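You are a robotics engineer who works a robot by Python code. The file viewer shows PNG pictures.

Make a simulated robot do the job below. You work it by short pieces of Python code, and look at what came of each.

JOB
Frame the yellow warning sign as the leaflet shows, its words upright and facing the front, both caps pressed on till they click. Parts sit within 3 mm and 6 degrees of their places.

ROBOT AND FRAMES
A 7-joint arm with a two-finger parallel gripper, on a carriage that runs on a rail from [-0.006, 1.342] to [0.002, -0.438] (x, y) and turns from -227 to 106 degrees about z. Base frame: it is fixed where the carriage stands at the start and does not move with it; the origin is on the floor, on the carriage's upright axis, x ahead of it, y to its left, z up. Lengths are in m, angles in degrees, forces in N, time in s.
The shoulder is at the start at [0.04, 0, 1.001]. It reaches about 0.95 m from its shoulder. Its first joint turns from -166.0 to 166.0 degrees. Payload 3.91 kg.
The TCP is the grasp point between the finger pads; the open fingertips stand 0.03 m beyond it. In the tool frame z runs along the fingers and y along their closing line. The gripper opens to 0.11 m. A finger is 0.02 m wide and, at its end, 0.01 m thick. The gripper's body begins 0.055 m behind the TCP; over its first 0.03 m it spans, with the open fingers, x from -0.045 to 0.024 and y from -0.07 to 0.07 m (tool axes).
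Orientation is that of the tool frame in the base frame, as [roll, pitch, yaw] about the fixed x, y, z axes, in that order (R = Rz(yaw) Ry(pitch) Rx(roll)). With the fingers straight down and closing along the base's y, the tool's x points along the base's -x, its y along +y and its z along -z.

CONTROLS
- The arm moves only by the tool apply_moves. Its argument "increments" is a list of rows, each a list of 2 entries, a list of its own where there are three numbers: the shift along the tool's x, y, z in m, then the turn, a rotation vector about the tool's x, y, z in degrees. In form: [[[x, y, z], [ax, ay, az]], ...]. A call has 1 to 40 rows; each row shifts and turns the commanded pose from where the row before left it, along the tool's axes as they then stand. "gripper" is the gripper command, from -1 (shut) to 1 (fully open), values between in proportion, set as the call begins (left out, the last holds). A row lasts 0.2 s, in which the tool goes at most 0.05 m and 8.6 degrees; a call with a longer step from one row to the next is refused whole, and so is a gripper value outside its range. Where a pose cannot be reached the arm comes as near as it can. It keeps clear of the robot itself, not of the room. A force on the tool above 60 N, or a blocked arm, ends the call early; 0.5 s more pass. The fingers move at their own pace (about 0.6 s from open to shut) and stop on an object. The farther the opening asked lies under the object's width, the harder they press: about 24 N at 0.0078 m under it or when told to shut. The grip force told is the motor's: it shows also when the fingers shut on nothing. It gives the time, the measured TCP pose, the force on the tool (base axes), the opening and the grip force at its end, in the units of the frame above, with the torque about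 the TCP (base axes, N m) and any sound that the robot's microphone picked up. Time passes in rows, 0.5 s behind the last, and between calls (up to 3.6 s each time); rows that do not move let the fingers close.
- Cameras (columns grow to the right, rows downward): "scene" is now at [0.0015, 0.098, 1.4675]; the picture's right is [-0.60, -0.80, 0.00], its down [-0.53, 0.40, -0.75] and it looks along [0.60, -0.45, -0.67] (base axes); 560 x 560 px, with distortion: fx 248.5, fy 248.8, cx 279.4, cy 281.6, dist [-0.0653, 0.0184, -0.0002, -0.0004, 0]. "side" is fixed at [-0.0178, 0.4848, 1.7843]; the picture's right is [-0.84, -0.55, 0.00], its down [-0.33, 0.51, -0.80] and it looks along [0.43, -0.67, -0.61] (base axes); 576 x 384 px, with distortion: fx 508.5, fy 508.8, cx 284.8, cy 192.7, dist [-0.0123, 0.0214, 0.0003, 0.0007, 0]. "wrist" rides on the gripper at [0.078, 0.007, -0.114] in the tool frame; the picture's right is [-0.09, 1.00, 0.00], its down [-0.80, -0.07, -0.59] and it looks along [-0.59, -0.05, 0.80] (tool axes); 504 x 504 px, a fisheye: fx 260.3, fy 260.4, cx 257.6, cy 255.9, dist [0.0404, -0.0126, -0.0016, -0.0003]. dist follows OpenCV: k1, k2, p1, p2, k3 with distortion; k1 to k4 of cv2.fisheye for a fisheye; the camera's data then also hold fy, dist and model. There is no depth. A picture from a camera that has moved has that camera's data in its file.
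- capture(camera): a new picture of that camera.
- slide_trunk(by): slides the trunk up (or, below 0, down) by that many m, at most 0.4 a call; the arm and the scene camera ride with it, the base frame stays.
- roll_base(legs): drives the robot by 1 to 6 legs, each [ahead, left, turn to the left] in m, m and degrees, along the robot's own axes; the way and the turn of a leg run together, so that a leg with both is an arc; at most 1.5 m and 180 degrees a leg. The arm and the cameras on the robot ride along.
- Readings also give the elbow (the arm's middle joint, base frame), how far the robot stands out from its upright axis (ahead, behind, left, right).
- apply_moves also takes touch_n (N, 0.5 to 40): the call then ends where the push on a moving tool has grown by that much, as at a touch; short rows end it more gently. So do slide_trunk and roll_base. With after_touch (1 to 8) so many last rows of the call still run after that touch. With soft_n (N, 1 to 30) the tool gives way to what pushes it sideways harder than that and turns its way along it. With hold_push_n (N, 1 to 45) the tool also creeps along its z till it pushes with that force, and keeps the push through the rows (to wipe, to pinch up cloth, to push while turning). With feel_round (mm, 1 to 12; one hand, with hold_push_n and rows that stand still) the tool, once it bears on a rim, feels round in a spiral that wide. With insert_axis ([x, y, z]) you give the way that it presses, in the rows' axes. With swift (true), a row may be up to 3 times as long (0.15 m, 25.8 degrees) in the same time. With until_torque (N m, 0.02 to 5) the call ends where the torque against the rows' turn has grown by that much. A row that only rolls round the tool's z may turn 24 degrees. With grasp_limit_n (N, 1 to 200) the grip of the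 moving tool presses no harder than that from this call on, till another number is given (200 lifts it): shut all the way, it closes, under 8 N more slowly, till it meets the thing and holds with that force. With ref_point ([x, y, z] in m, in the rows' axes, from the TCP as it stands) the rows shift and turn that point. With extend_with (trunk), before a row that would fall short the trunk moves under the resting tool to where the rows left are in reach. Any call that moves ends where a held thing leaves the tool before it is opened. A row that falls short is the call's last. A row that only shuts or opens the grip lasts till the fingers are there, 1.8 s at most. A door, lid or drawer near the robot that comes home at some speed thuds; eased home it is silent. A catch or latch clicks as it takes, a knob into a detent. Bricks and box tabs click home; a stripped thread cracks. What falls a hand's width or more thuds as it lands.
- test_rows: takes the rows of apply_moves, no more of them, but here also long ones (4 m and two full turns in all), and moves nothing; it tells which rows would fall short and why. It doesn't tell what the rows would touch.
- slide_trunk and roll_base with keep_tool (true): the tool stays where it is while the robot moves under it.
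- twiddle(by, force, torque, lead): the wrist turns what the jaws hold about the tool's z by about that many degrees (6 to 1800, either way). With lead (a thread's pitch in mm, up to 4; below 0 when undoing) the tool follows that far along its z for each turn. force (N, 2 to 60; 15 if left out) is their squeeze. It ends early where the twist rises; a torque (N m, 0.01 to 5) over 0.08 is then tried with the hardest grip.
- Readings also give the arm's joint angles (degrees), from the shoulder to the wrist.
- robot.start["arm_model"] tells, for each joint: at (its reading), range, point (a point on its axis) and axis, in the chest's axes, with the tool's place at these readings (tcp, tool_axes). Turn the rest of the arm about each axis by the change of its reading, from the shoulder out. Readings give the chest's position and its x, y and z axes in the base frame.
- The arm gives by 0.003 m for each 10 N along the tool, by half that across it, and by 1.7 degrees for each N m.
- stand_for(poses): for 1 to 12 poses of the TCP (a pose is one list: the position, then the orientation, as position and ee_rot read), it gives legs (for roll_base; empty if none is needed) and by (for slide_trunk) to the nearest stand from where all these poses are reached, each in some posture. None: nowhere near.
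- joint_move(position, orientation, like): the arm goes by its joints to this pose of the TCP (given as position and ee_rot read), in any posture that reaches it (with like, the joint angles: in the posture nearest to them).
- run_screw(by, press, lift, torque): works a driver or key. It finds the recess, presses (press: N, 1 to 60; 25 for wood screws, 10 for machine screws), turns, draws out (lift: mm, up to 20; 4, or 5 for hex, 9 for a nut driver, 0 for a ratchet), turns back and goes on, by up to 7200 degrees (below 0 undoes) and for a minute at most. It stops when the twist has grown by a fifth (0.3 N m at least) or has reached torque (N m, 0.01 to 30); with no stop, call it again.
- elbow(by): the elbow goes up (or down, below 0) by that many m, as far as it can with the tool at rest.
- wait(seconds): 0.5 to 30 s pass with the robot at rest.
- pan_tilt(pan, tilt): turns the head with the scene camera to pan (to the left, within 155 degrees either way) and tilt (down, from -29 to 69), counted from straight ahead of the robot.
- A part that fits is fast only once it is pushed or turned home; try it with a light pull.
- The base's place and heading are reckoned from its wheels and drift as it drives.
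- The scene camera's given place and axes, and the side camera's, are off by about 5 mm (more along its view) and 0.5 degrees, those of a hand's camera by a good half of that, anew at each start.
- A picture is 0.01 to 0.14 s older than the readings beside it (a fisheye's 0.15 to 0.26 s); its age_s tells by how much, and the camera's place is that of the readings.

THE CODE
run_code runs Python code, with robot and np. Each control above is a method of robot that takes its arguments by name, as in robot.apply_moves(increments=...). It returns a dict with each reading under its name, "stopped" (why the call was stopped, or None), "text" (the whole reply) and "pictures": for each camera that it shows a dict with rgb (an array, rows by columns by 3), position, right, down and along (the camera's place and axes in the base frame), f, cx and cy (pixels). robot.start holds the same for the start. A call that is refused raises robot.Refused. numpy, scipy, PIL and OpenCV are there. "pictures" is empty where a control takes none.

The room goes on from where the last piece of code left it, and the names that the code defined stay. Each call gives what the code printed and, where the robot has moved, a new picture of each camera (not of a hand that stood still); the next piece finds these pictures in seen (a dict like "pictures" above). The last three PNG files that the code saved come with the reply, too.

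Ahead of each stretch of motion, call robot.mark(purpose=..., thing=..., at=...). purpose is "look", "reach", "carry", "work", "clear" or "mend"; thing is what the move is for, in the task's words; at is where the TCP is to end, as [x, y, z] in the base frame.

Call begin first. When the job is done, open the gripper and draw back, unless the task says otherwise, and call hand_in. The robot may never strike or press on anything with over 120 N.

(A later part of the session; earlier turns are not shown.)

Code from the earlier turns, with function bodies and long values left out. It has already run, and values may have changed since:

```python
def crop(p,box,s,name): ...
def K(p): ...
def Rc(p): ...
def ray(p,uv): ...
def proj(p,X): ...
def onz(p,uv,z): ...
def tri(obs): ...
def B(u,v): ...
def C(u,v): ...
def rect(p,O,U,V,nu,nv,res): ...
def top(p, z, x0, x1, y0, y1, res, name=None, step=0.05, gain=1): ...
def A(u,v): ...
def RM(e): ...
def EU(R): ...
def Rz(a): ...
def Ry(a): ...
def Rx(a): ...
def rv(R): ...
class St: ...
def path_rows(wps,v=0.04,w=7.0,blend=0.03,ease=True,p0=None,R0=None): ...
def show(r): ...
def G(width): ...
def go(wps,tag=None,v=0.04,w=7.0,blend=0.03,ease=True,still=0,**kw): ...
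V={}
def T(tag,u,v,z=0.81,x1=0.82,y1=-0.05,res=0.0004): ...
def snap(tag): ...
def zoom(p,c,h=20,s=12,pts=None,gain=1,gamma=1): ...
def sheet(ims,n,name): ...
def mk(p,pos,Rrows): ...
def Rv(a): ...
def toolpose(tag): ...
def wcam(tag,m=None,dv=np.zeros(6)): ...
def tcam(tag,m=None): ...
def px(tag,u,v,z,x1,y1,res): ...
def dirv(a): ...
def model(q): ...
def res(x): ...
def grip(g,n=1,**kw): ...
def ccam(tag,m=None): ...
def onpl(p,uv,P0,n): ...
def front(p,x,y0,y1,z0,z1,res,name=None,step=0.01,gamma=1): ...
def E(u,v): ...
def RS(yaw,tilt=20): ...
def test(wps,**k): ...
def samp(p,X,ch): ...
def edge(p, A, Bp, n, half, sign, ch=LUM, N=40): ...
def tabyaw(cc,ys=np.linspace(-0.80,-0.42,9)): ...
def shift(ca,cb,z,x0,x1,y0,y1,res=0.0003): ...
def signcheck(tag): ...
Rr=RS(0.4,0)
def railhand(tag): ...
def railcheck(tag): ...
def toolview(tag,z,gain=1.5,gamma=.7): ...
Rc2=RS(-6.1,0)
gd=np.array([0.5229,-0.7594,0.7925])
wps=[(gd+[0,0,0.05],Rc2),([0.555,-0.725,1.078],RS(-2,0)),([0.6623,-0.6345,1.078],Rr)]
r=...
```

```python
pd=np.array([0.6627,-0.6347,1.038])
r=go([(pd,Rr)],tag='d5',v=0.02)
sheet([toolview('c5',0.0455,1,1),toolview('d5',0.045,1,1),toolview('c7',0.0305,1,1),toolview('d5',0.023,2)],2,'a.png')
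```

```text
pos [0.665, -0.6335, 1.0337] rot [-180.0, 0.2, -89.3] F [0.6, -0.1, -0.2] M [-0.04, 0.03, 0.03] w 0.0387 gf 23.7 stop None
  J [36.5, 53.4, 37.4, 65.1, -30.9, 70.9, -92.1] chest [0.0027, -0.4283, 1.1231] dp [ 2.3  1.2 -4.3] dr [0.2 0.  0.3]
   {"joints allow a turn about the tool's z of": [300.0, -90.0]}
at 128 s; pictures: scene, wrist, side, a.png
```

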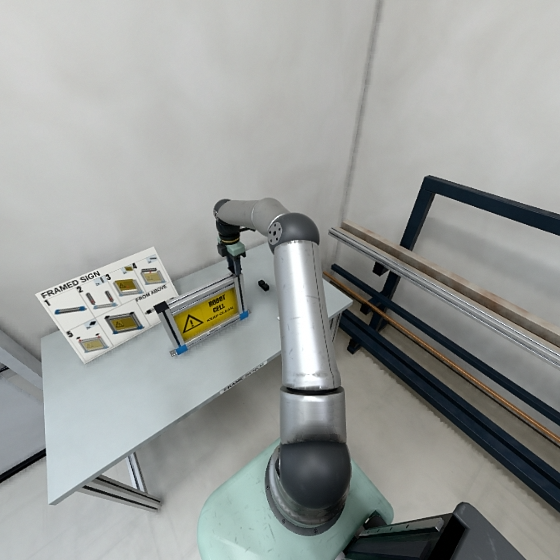

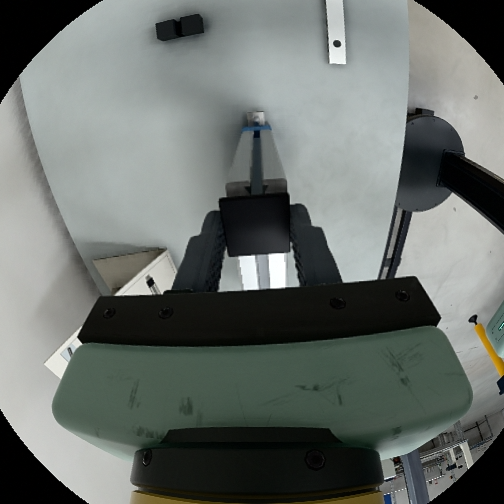

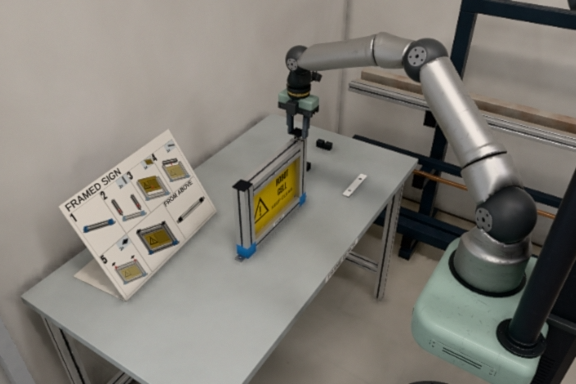

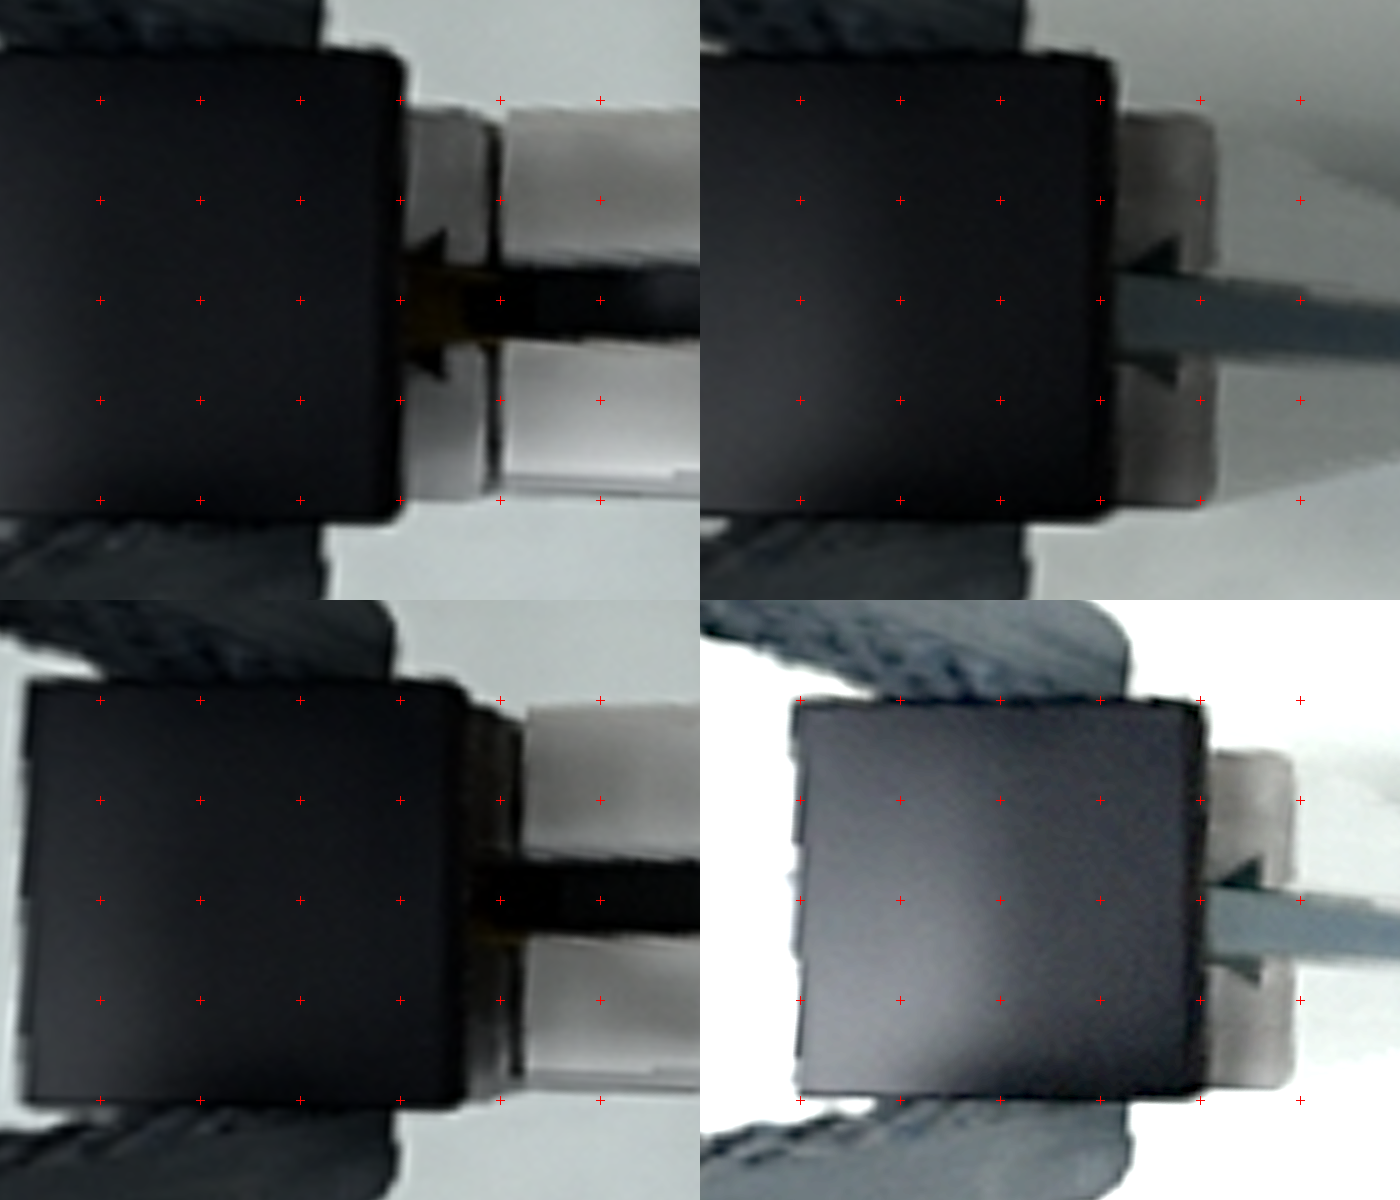

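```python
pd=np.array([0.6616,-0.6360,1.0235])
robot.mark(purpose='work',thing='second cap',at=pd.tolist())
r=go([([pd[0],pd[1],1.0355],Rr),(pd,Rr)],tag='d6',v=0.002,blend=0.0003,ease=False,touch_n=8)
sheet([toolview('c7',0.0305,1,.7),toolview('d6',0.031,1,.7)],2,'a.png')
crop(V['d6']['side'],(270,100,330,160),14,'b.png')
```

```text
pos [0.6629, -0.6341, 1.0187] rot [-179.9, 0.2, -89.3] F [-0.2, 0.6, 0.0] M [0.02, 0.03, 0.02] w 0.0387 gf 23.5 stop None
  J [37.3, 54.3, 38.4, 66.3, -32.4, 69.5, -91.3] chest [0.0025, -0.4296, 1.1234] dp [ 1.3  1.9 -4.8] dr [ 0.2 -0.1  0.3]
   {"joints allow a turn about the tool's z of": [300.0, -90.0]}
at 130 s; pictures: scene, wrist, side, a.png, b.png
```

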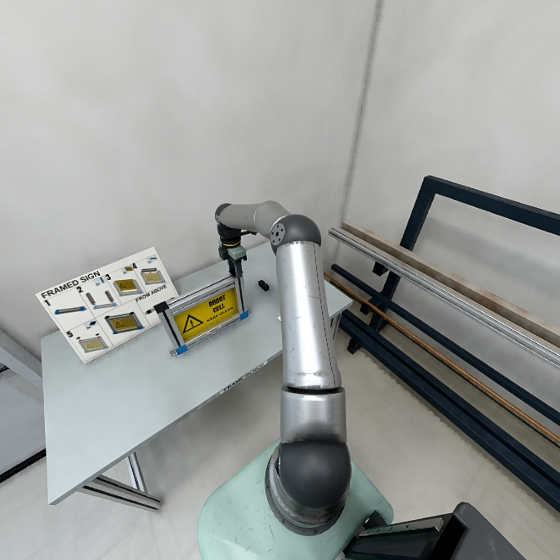

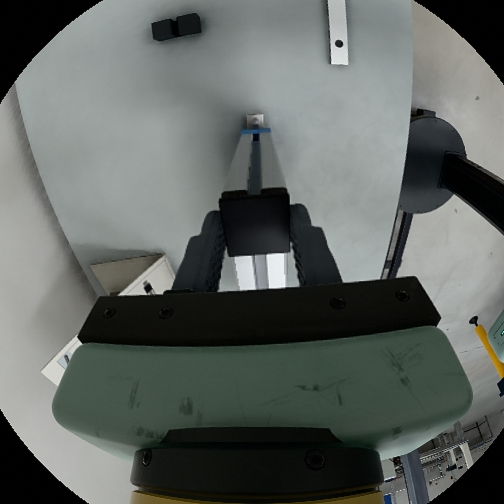

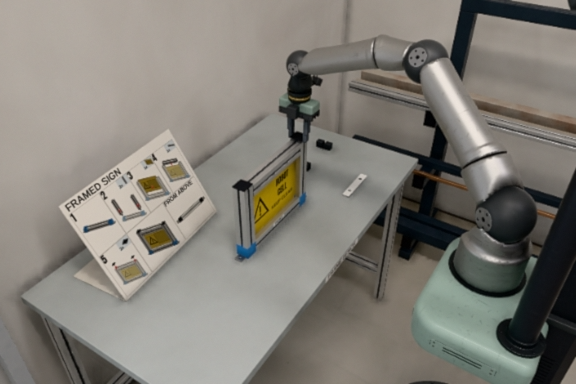

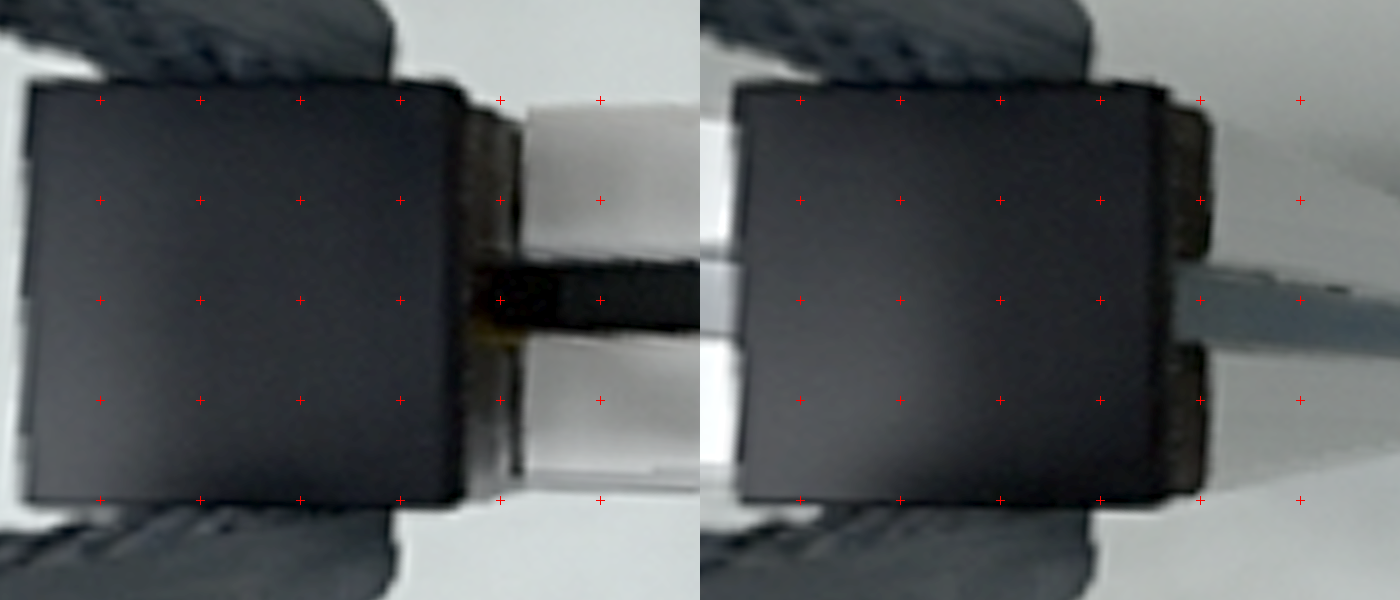

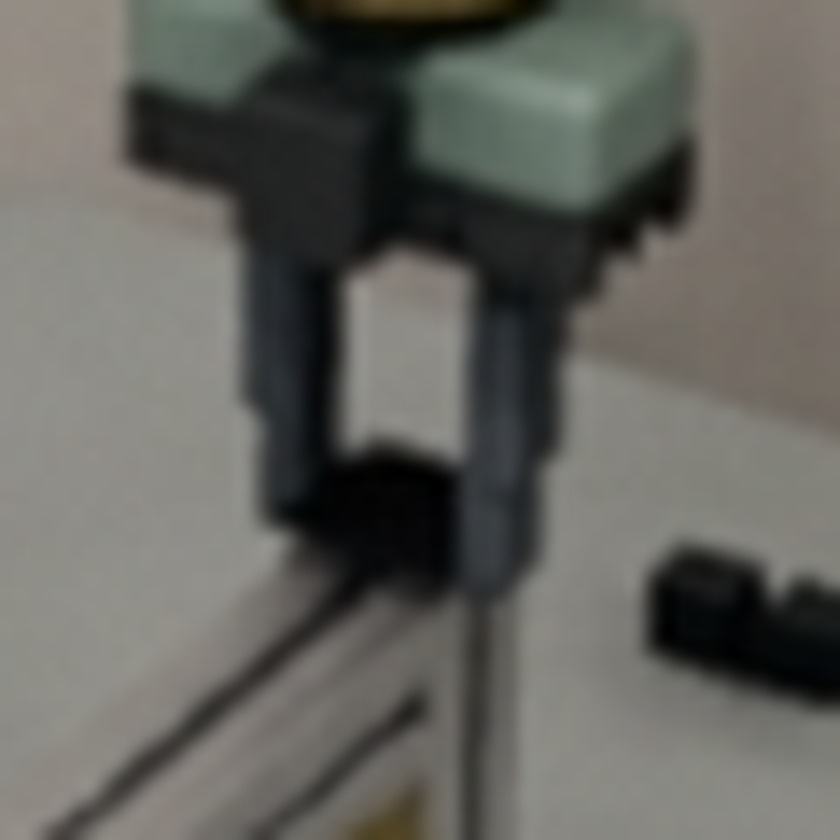

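```python
r=grip(G(0.048)); snap('d7')
r=go([([pd[0],pd[1]-0.0003,1.040],Rr)],tag='d8',v=0.017,ease=False)
r=grip(G(0.014)); snap('d9')
sheet([zoom(V[t]['wrist'],(256,215),h=50,s=7,gamma=.5) for t in ('d7','d8')],2,'c.png')
```

```text
pos [0.6627, -0.6342, 1.0182] rot [-180.0, 0.2, -89.3] F [0.2, -0.2, -0.1] M [-0.01, 0.01, -0.01] w 0.0479 gf 0.0 stop None
  J [37.3, 54.4, 38.4, 66.3, -32.4, 69.5, -91.3] chest [0.0025, -0.4297, 1.1234] dp [ 1.1  1.8 -5.3] dr [0.2 0.  0.3]
   {'mean force': [0.12, 0.33, 0.01], "joints allow a turn about the tool's z of": [300.0, -90.0]}
pos [0.6623, -0.6359, 1.0361] rot [-179.9, 0.2, -89.3] F [0.8, -0.3, 0.4] M [-0.01, 0.04, 0.02] w 0.0479 gf 0.0 stop None
  J [37.4, 53.4, 38.7, 65.3, -31.8, 71.3, -91.9] chest [0.0027, -0.4297, 1.1234] dp [ 0.7  0.4 -3.9] dr [ 0.2 -0.1  0.3]
   {"joints allow a turn about the tool's z of": [300.0, -90.0]}
pos [0.6622, -0.6357, 1.0363] rot [-179.9, 0.2, -89.3] F [-0.1, 0.0, -0.1] M [0.0, 0.0, -0.02] w 0.0141 gf 0.0 stop None
  J [37.4, 53.4, 38.7, 65.3, -31.8, 71.3, -91.8] chest [0.0025, -0.4297, 1.1234] dp [ 0.6  0.6 -3.7] dr [ 0.2 -0.1  0.3]
   {'mean force': [-0.1, 0.11, 0.07], "joints allow a turn about the tool's z of": [300.0, -90.0]}
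at 131 s; pictures: scene, wrist, side, c.png
```

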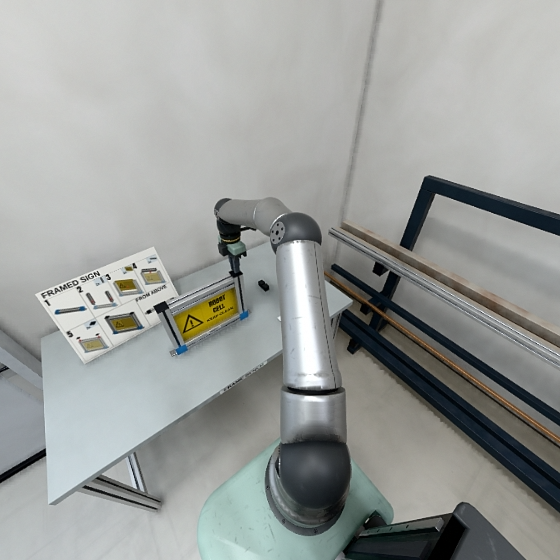

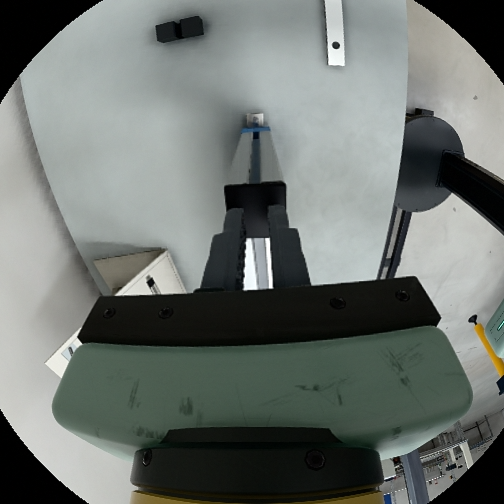

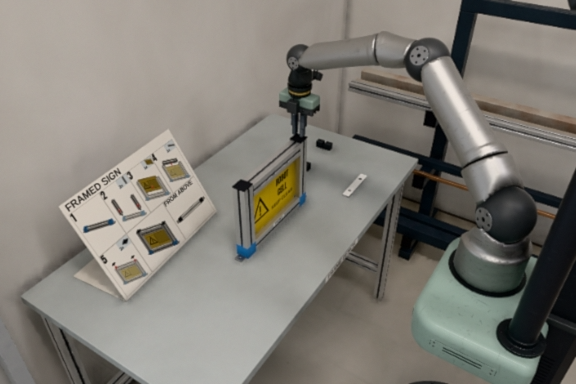

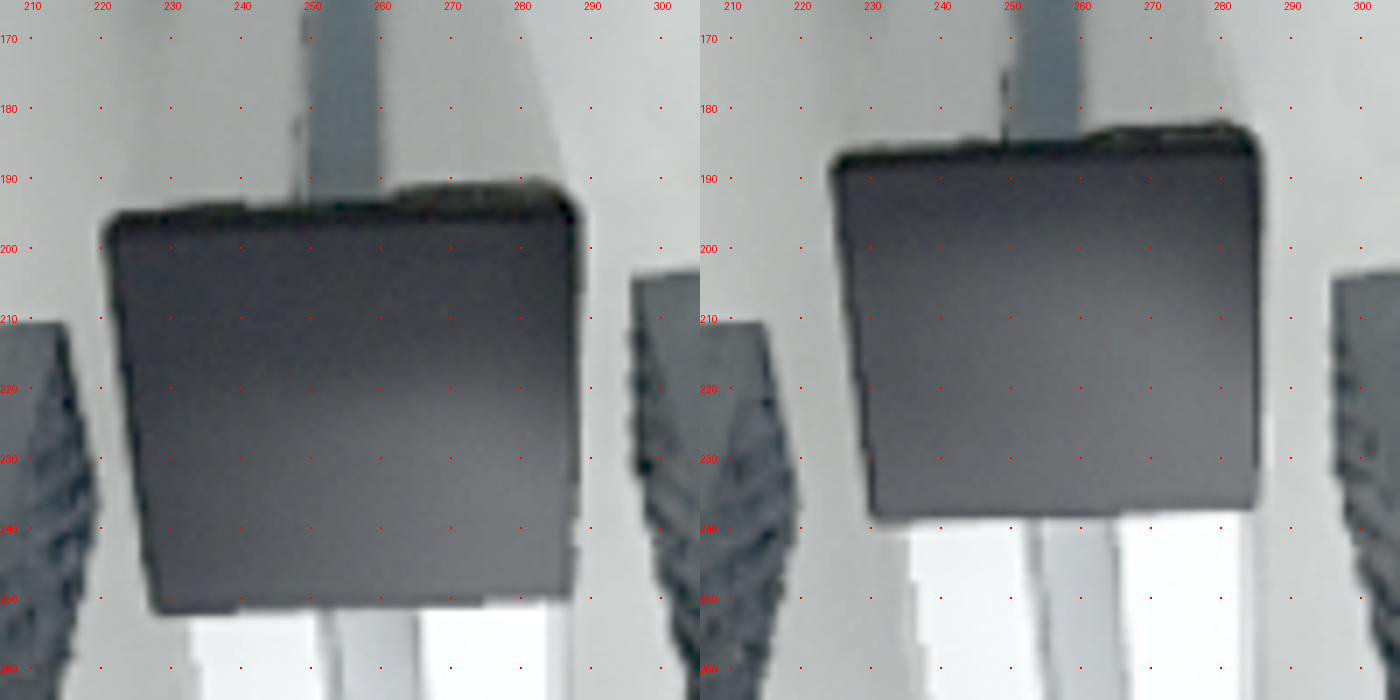

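```python
robot.mark(purpose='work',thing='second cap',at=[pd[0],pd[1],1.024])
r=go([([pd[0],pd[1]-0.0003,1.015],Rr)],tag='d10',v=0.003,ease=False,touch_n=38)
sheet([zoom(V[t]['wrist'],(256,215),h=50,s=7,gamma=.5) for t in ('c11','d10')],2,'c.png')
sheet([toolview('c11',0.03,1,.7),toolview('d10',0.03,1,.7)],2,'a.png')
crop(V['d10']['side'],(270,100,330,160),14,'b.png')
```

```text
pos [0.6634, -0.6363, 1.0243] rot [-179.7, 0.1, -89.5] F [-0.6, 0.2, 27.5] M [-0.04, 0.27, 0.02] w 0.0145 gf 0.6 stop None
  J [37.1, 54.1, 38.1, 65.9, -32.2, 69.8, -91.5] chest [0.0009, -0.4296, 1.1234] dp [1.8 0.  9.3] dr [ 0.1 -0.3  0.1]
   {"joints allow a turn about the tool's z of": [300.0, -90.0], 'heard': 'snap'}
at 133 s; pictures: scene, wrist, side, c.png, a.png, b.png
```

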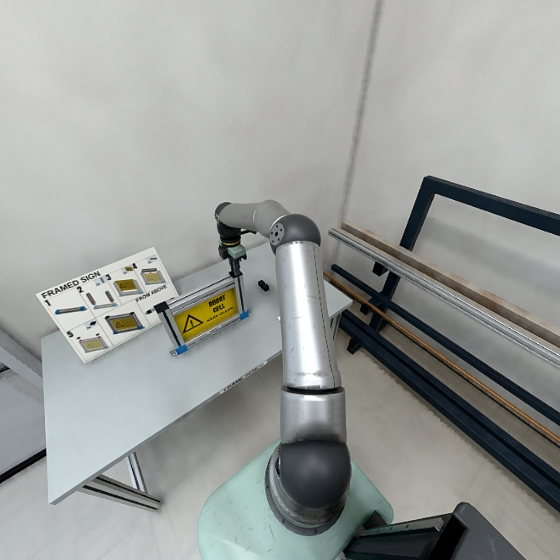

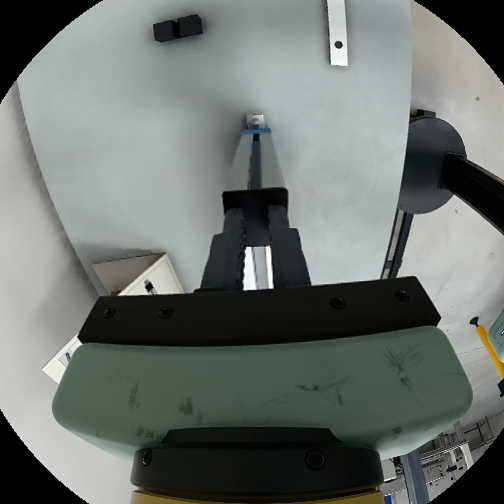

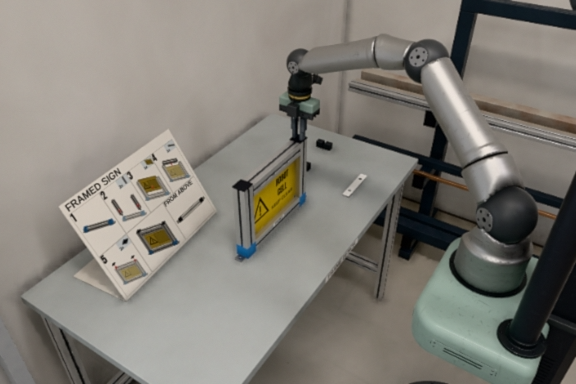

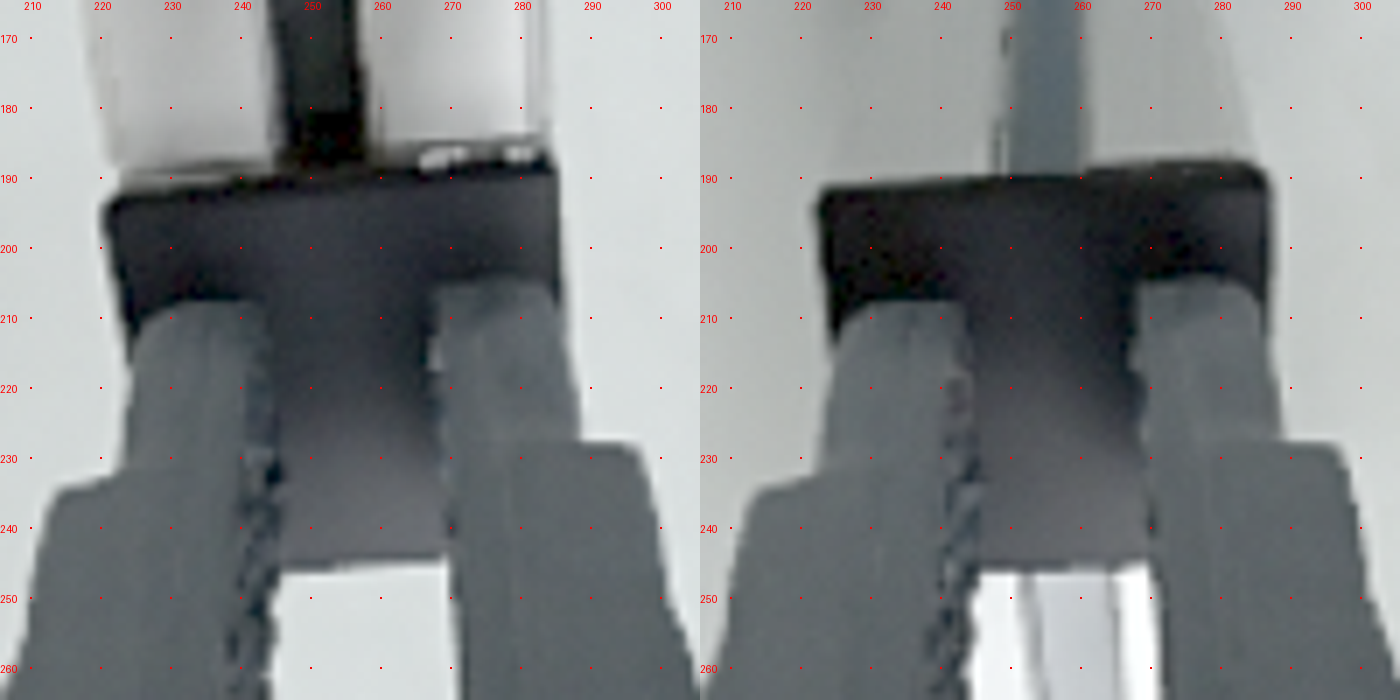

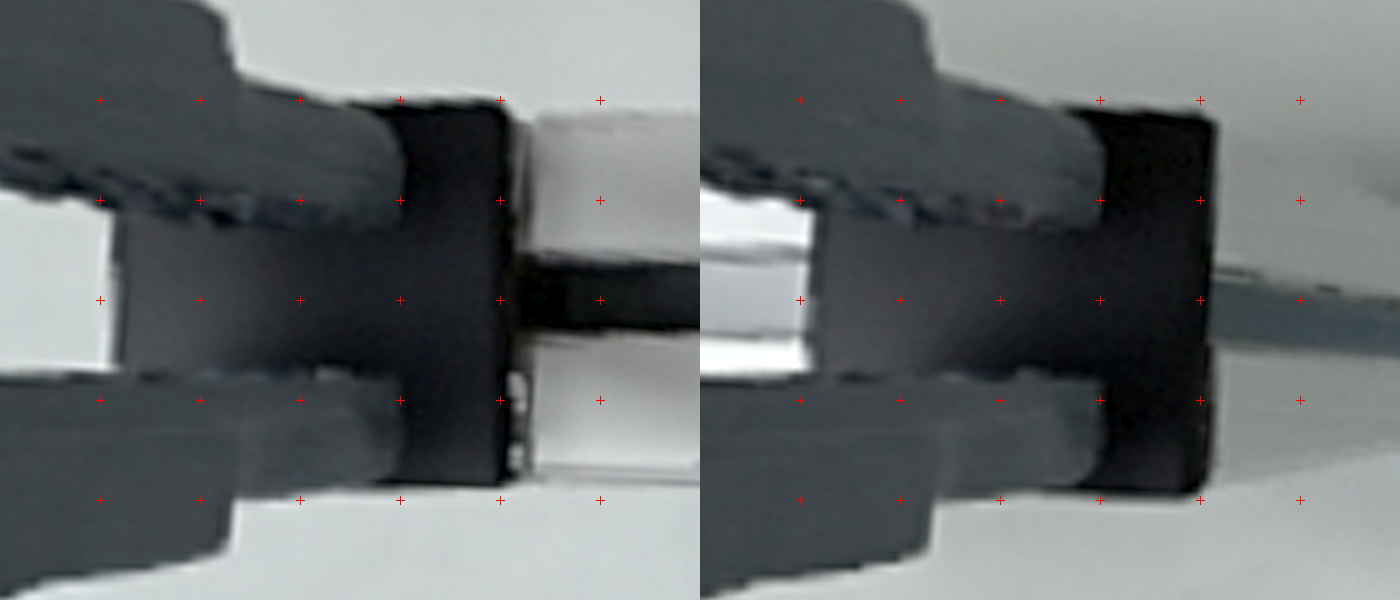

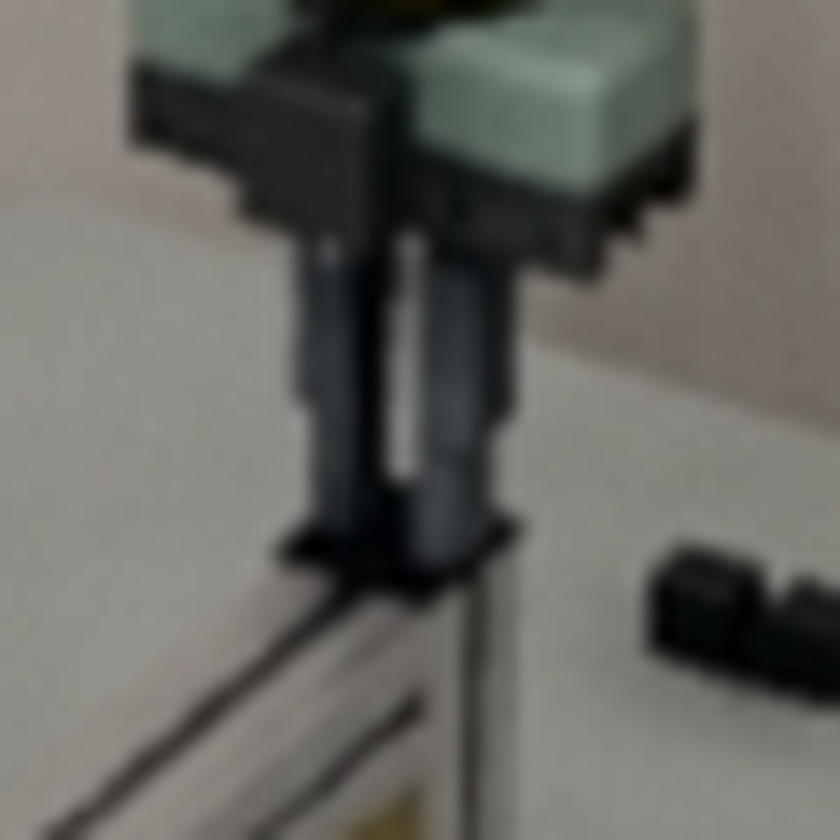

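```python
robot.mark(purpose='clear',thing='framed sign',at=[0.50,-0.64,1.08])
r=go([([pd[0],pd[1],1.05],Rr)],tag='e0',v=0.02,ease=False)
r=go([([0.62,-0.637,1.075],Rr),([0.50,-0.64,1.08],Rr)],tag='e1',gripper=1)
c=ccam('e1')
top(c,0.997,0.61,0.71,-0.68,-0.31,0.00025,'a.png',step=0.02)
front(c,0.642,-0.68,-0.31,0.74,1.04,0.0003,'b.png',step=0.02)
crop(V['e1']['side'],(220,120,330,270),7,'c.png')
```

```text
pos [0.6611, -0.6364, 1.0463] rot [-179.9, 0.2, -89.3] F [0.1, -0.1, -0.1] M [0.01, -0.01, -0.01] w 0.0141 gf 0.0 stop None
  J [37.2, 52.6, 38.5, 64.9, -31.1, 72.2, -92.3] chest [0.0027, -0.4297, 1.1227] dp [-0.5 -0.4 -3.7] dr [ 0.2 -0.1  0.3]
   {"joints allow a turn about the tool's z of": [300.0, -90.0]}
pos [0.5021, -0.6409, 1.0756] rot [-180.0, 0.3, -89.4] F [0.8, -0.2, 0.1] M [-0.01, 0.05, -0.02] w 0.1097 gf 0.0 stop None
  J [57.9, 30.5, 44.7, 101.0, -24.3, 58.8, -95.4] chest [0.0028, -0.4298, 1.1228] dp [ 2.1 -0.9 -4.4] dr [0.3 0.  0.2]
   {"joints allow a turn about the tool's z of": [340.0, -110.0]}
at 136 s; pictures: scene, wrist, side, a.png, b.png, c.png
```

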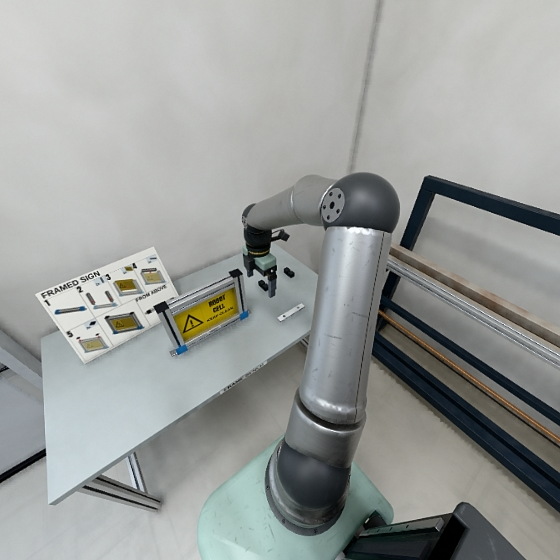

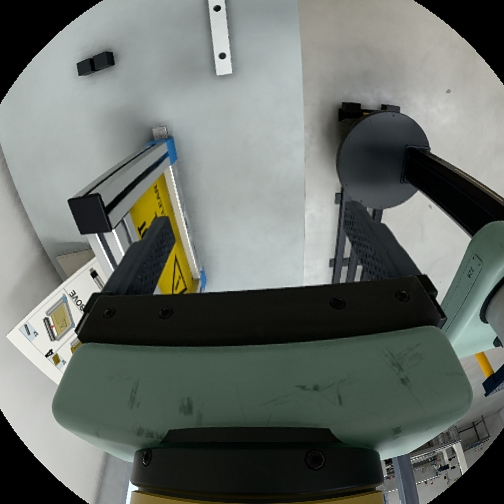

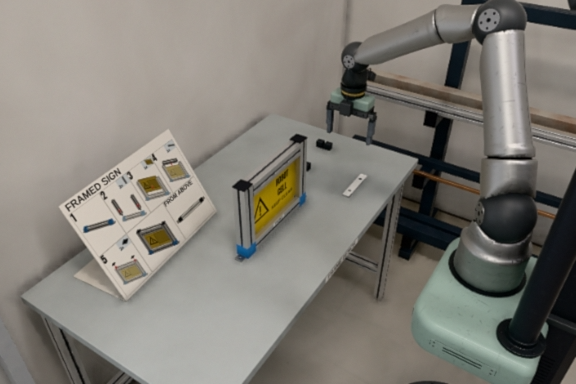

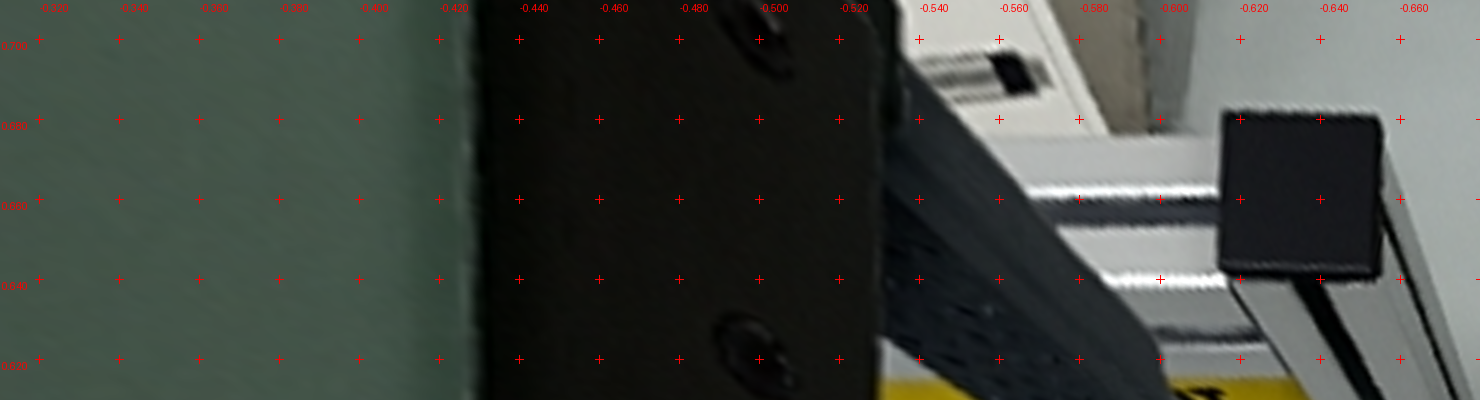

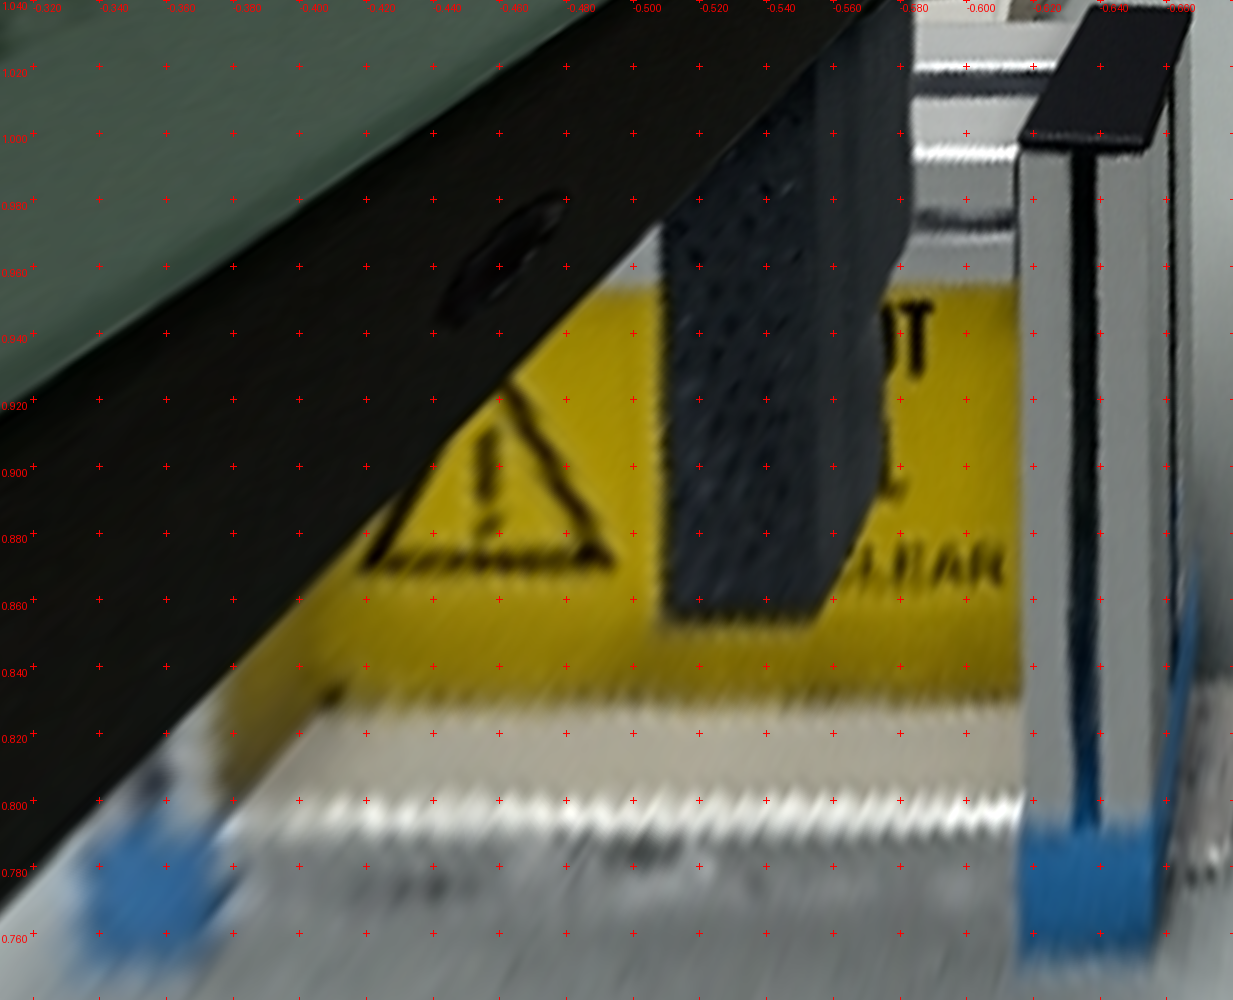

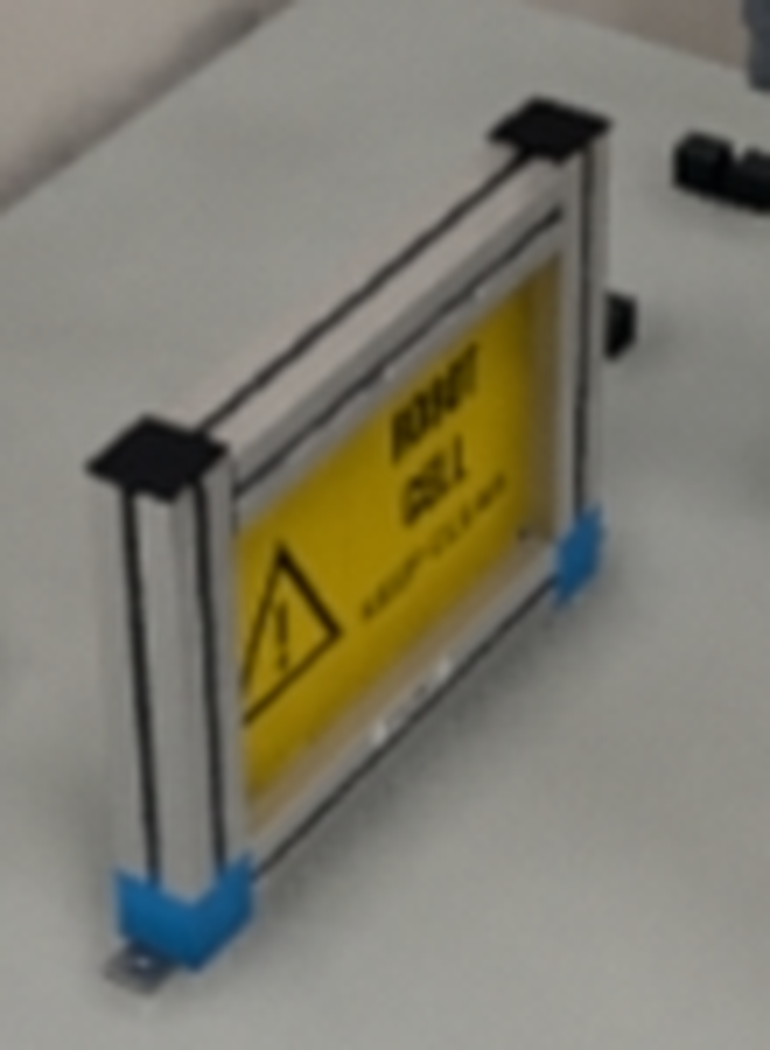

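Request:
hand_in()

```text
Handed in.
```

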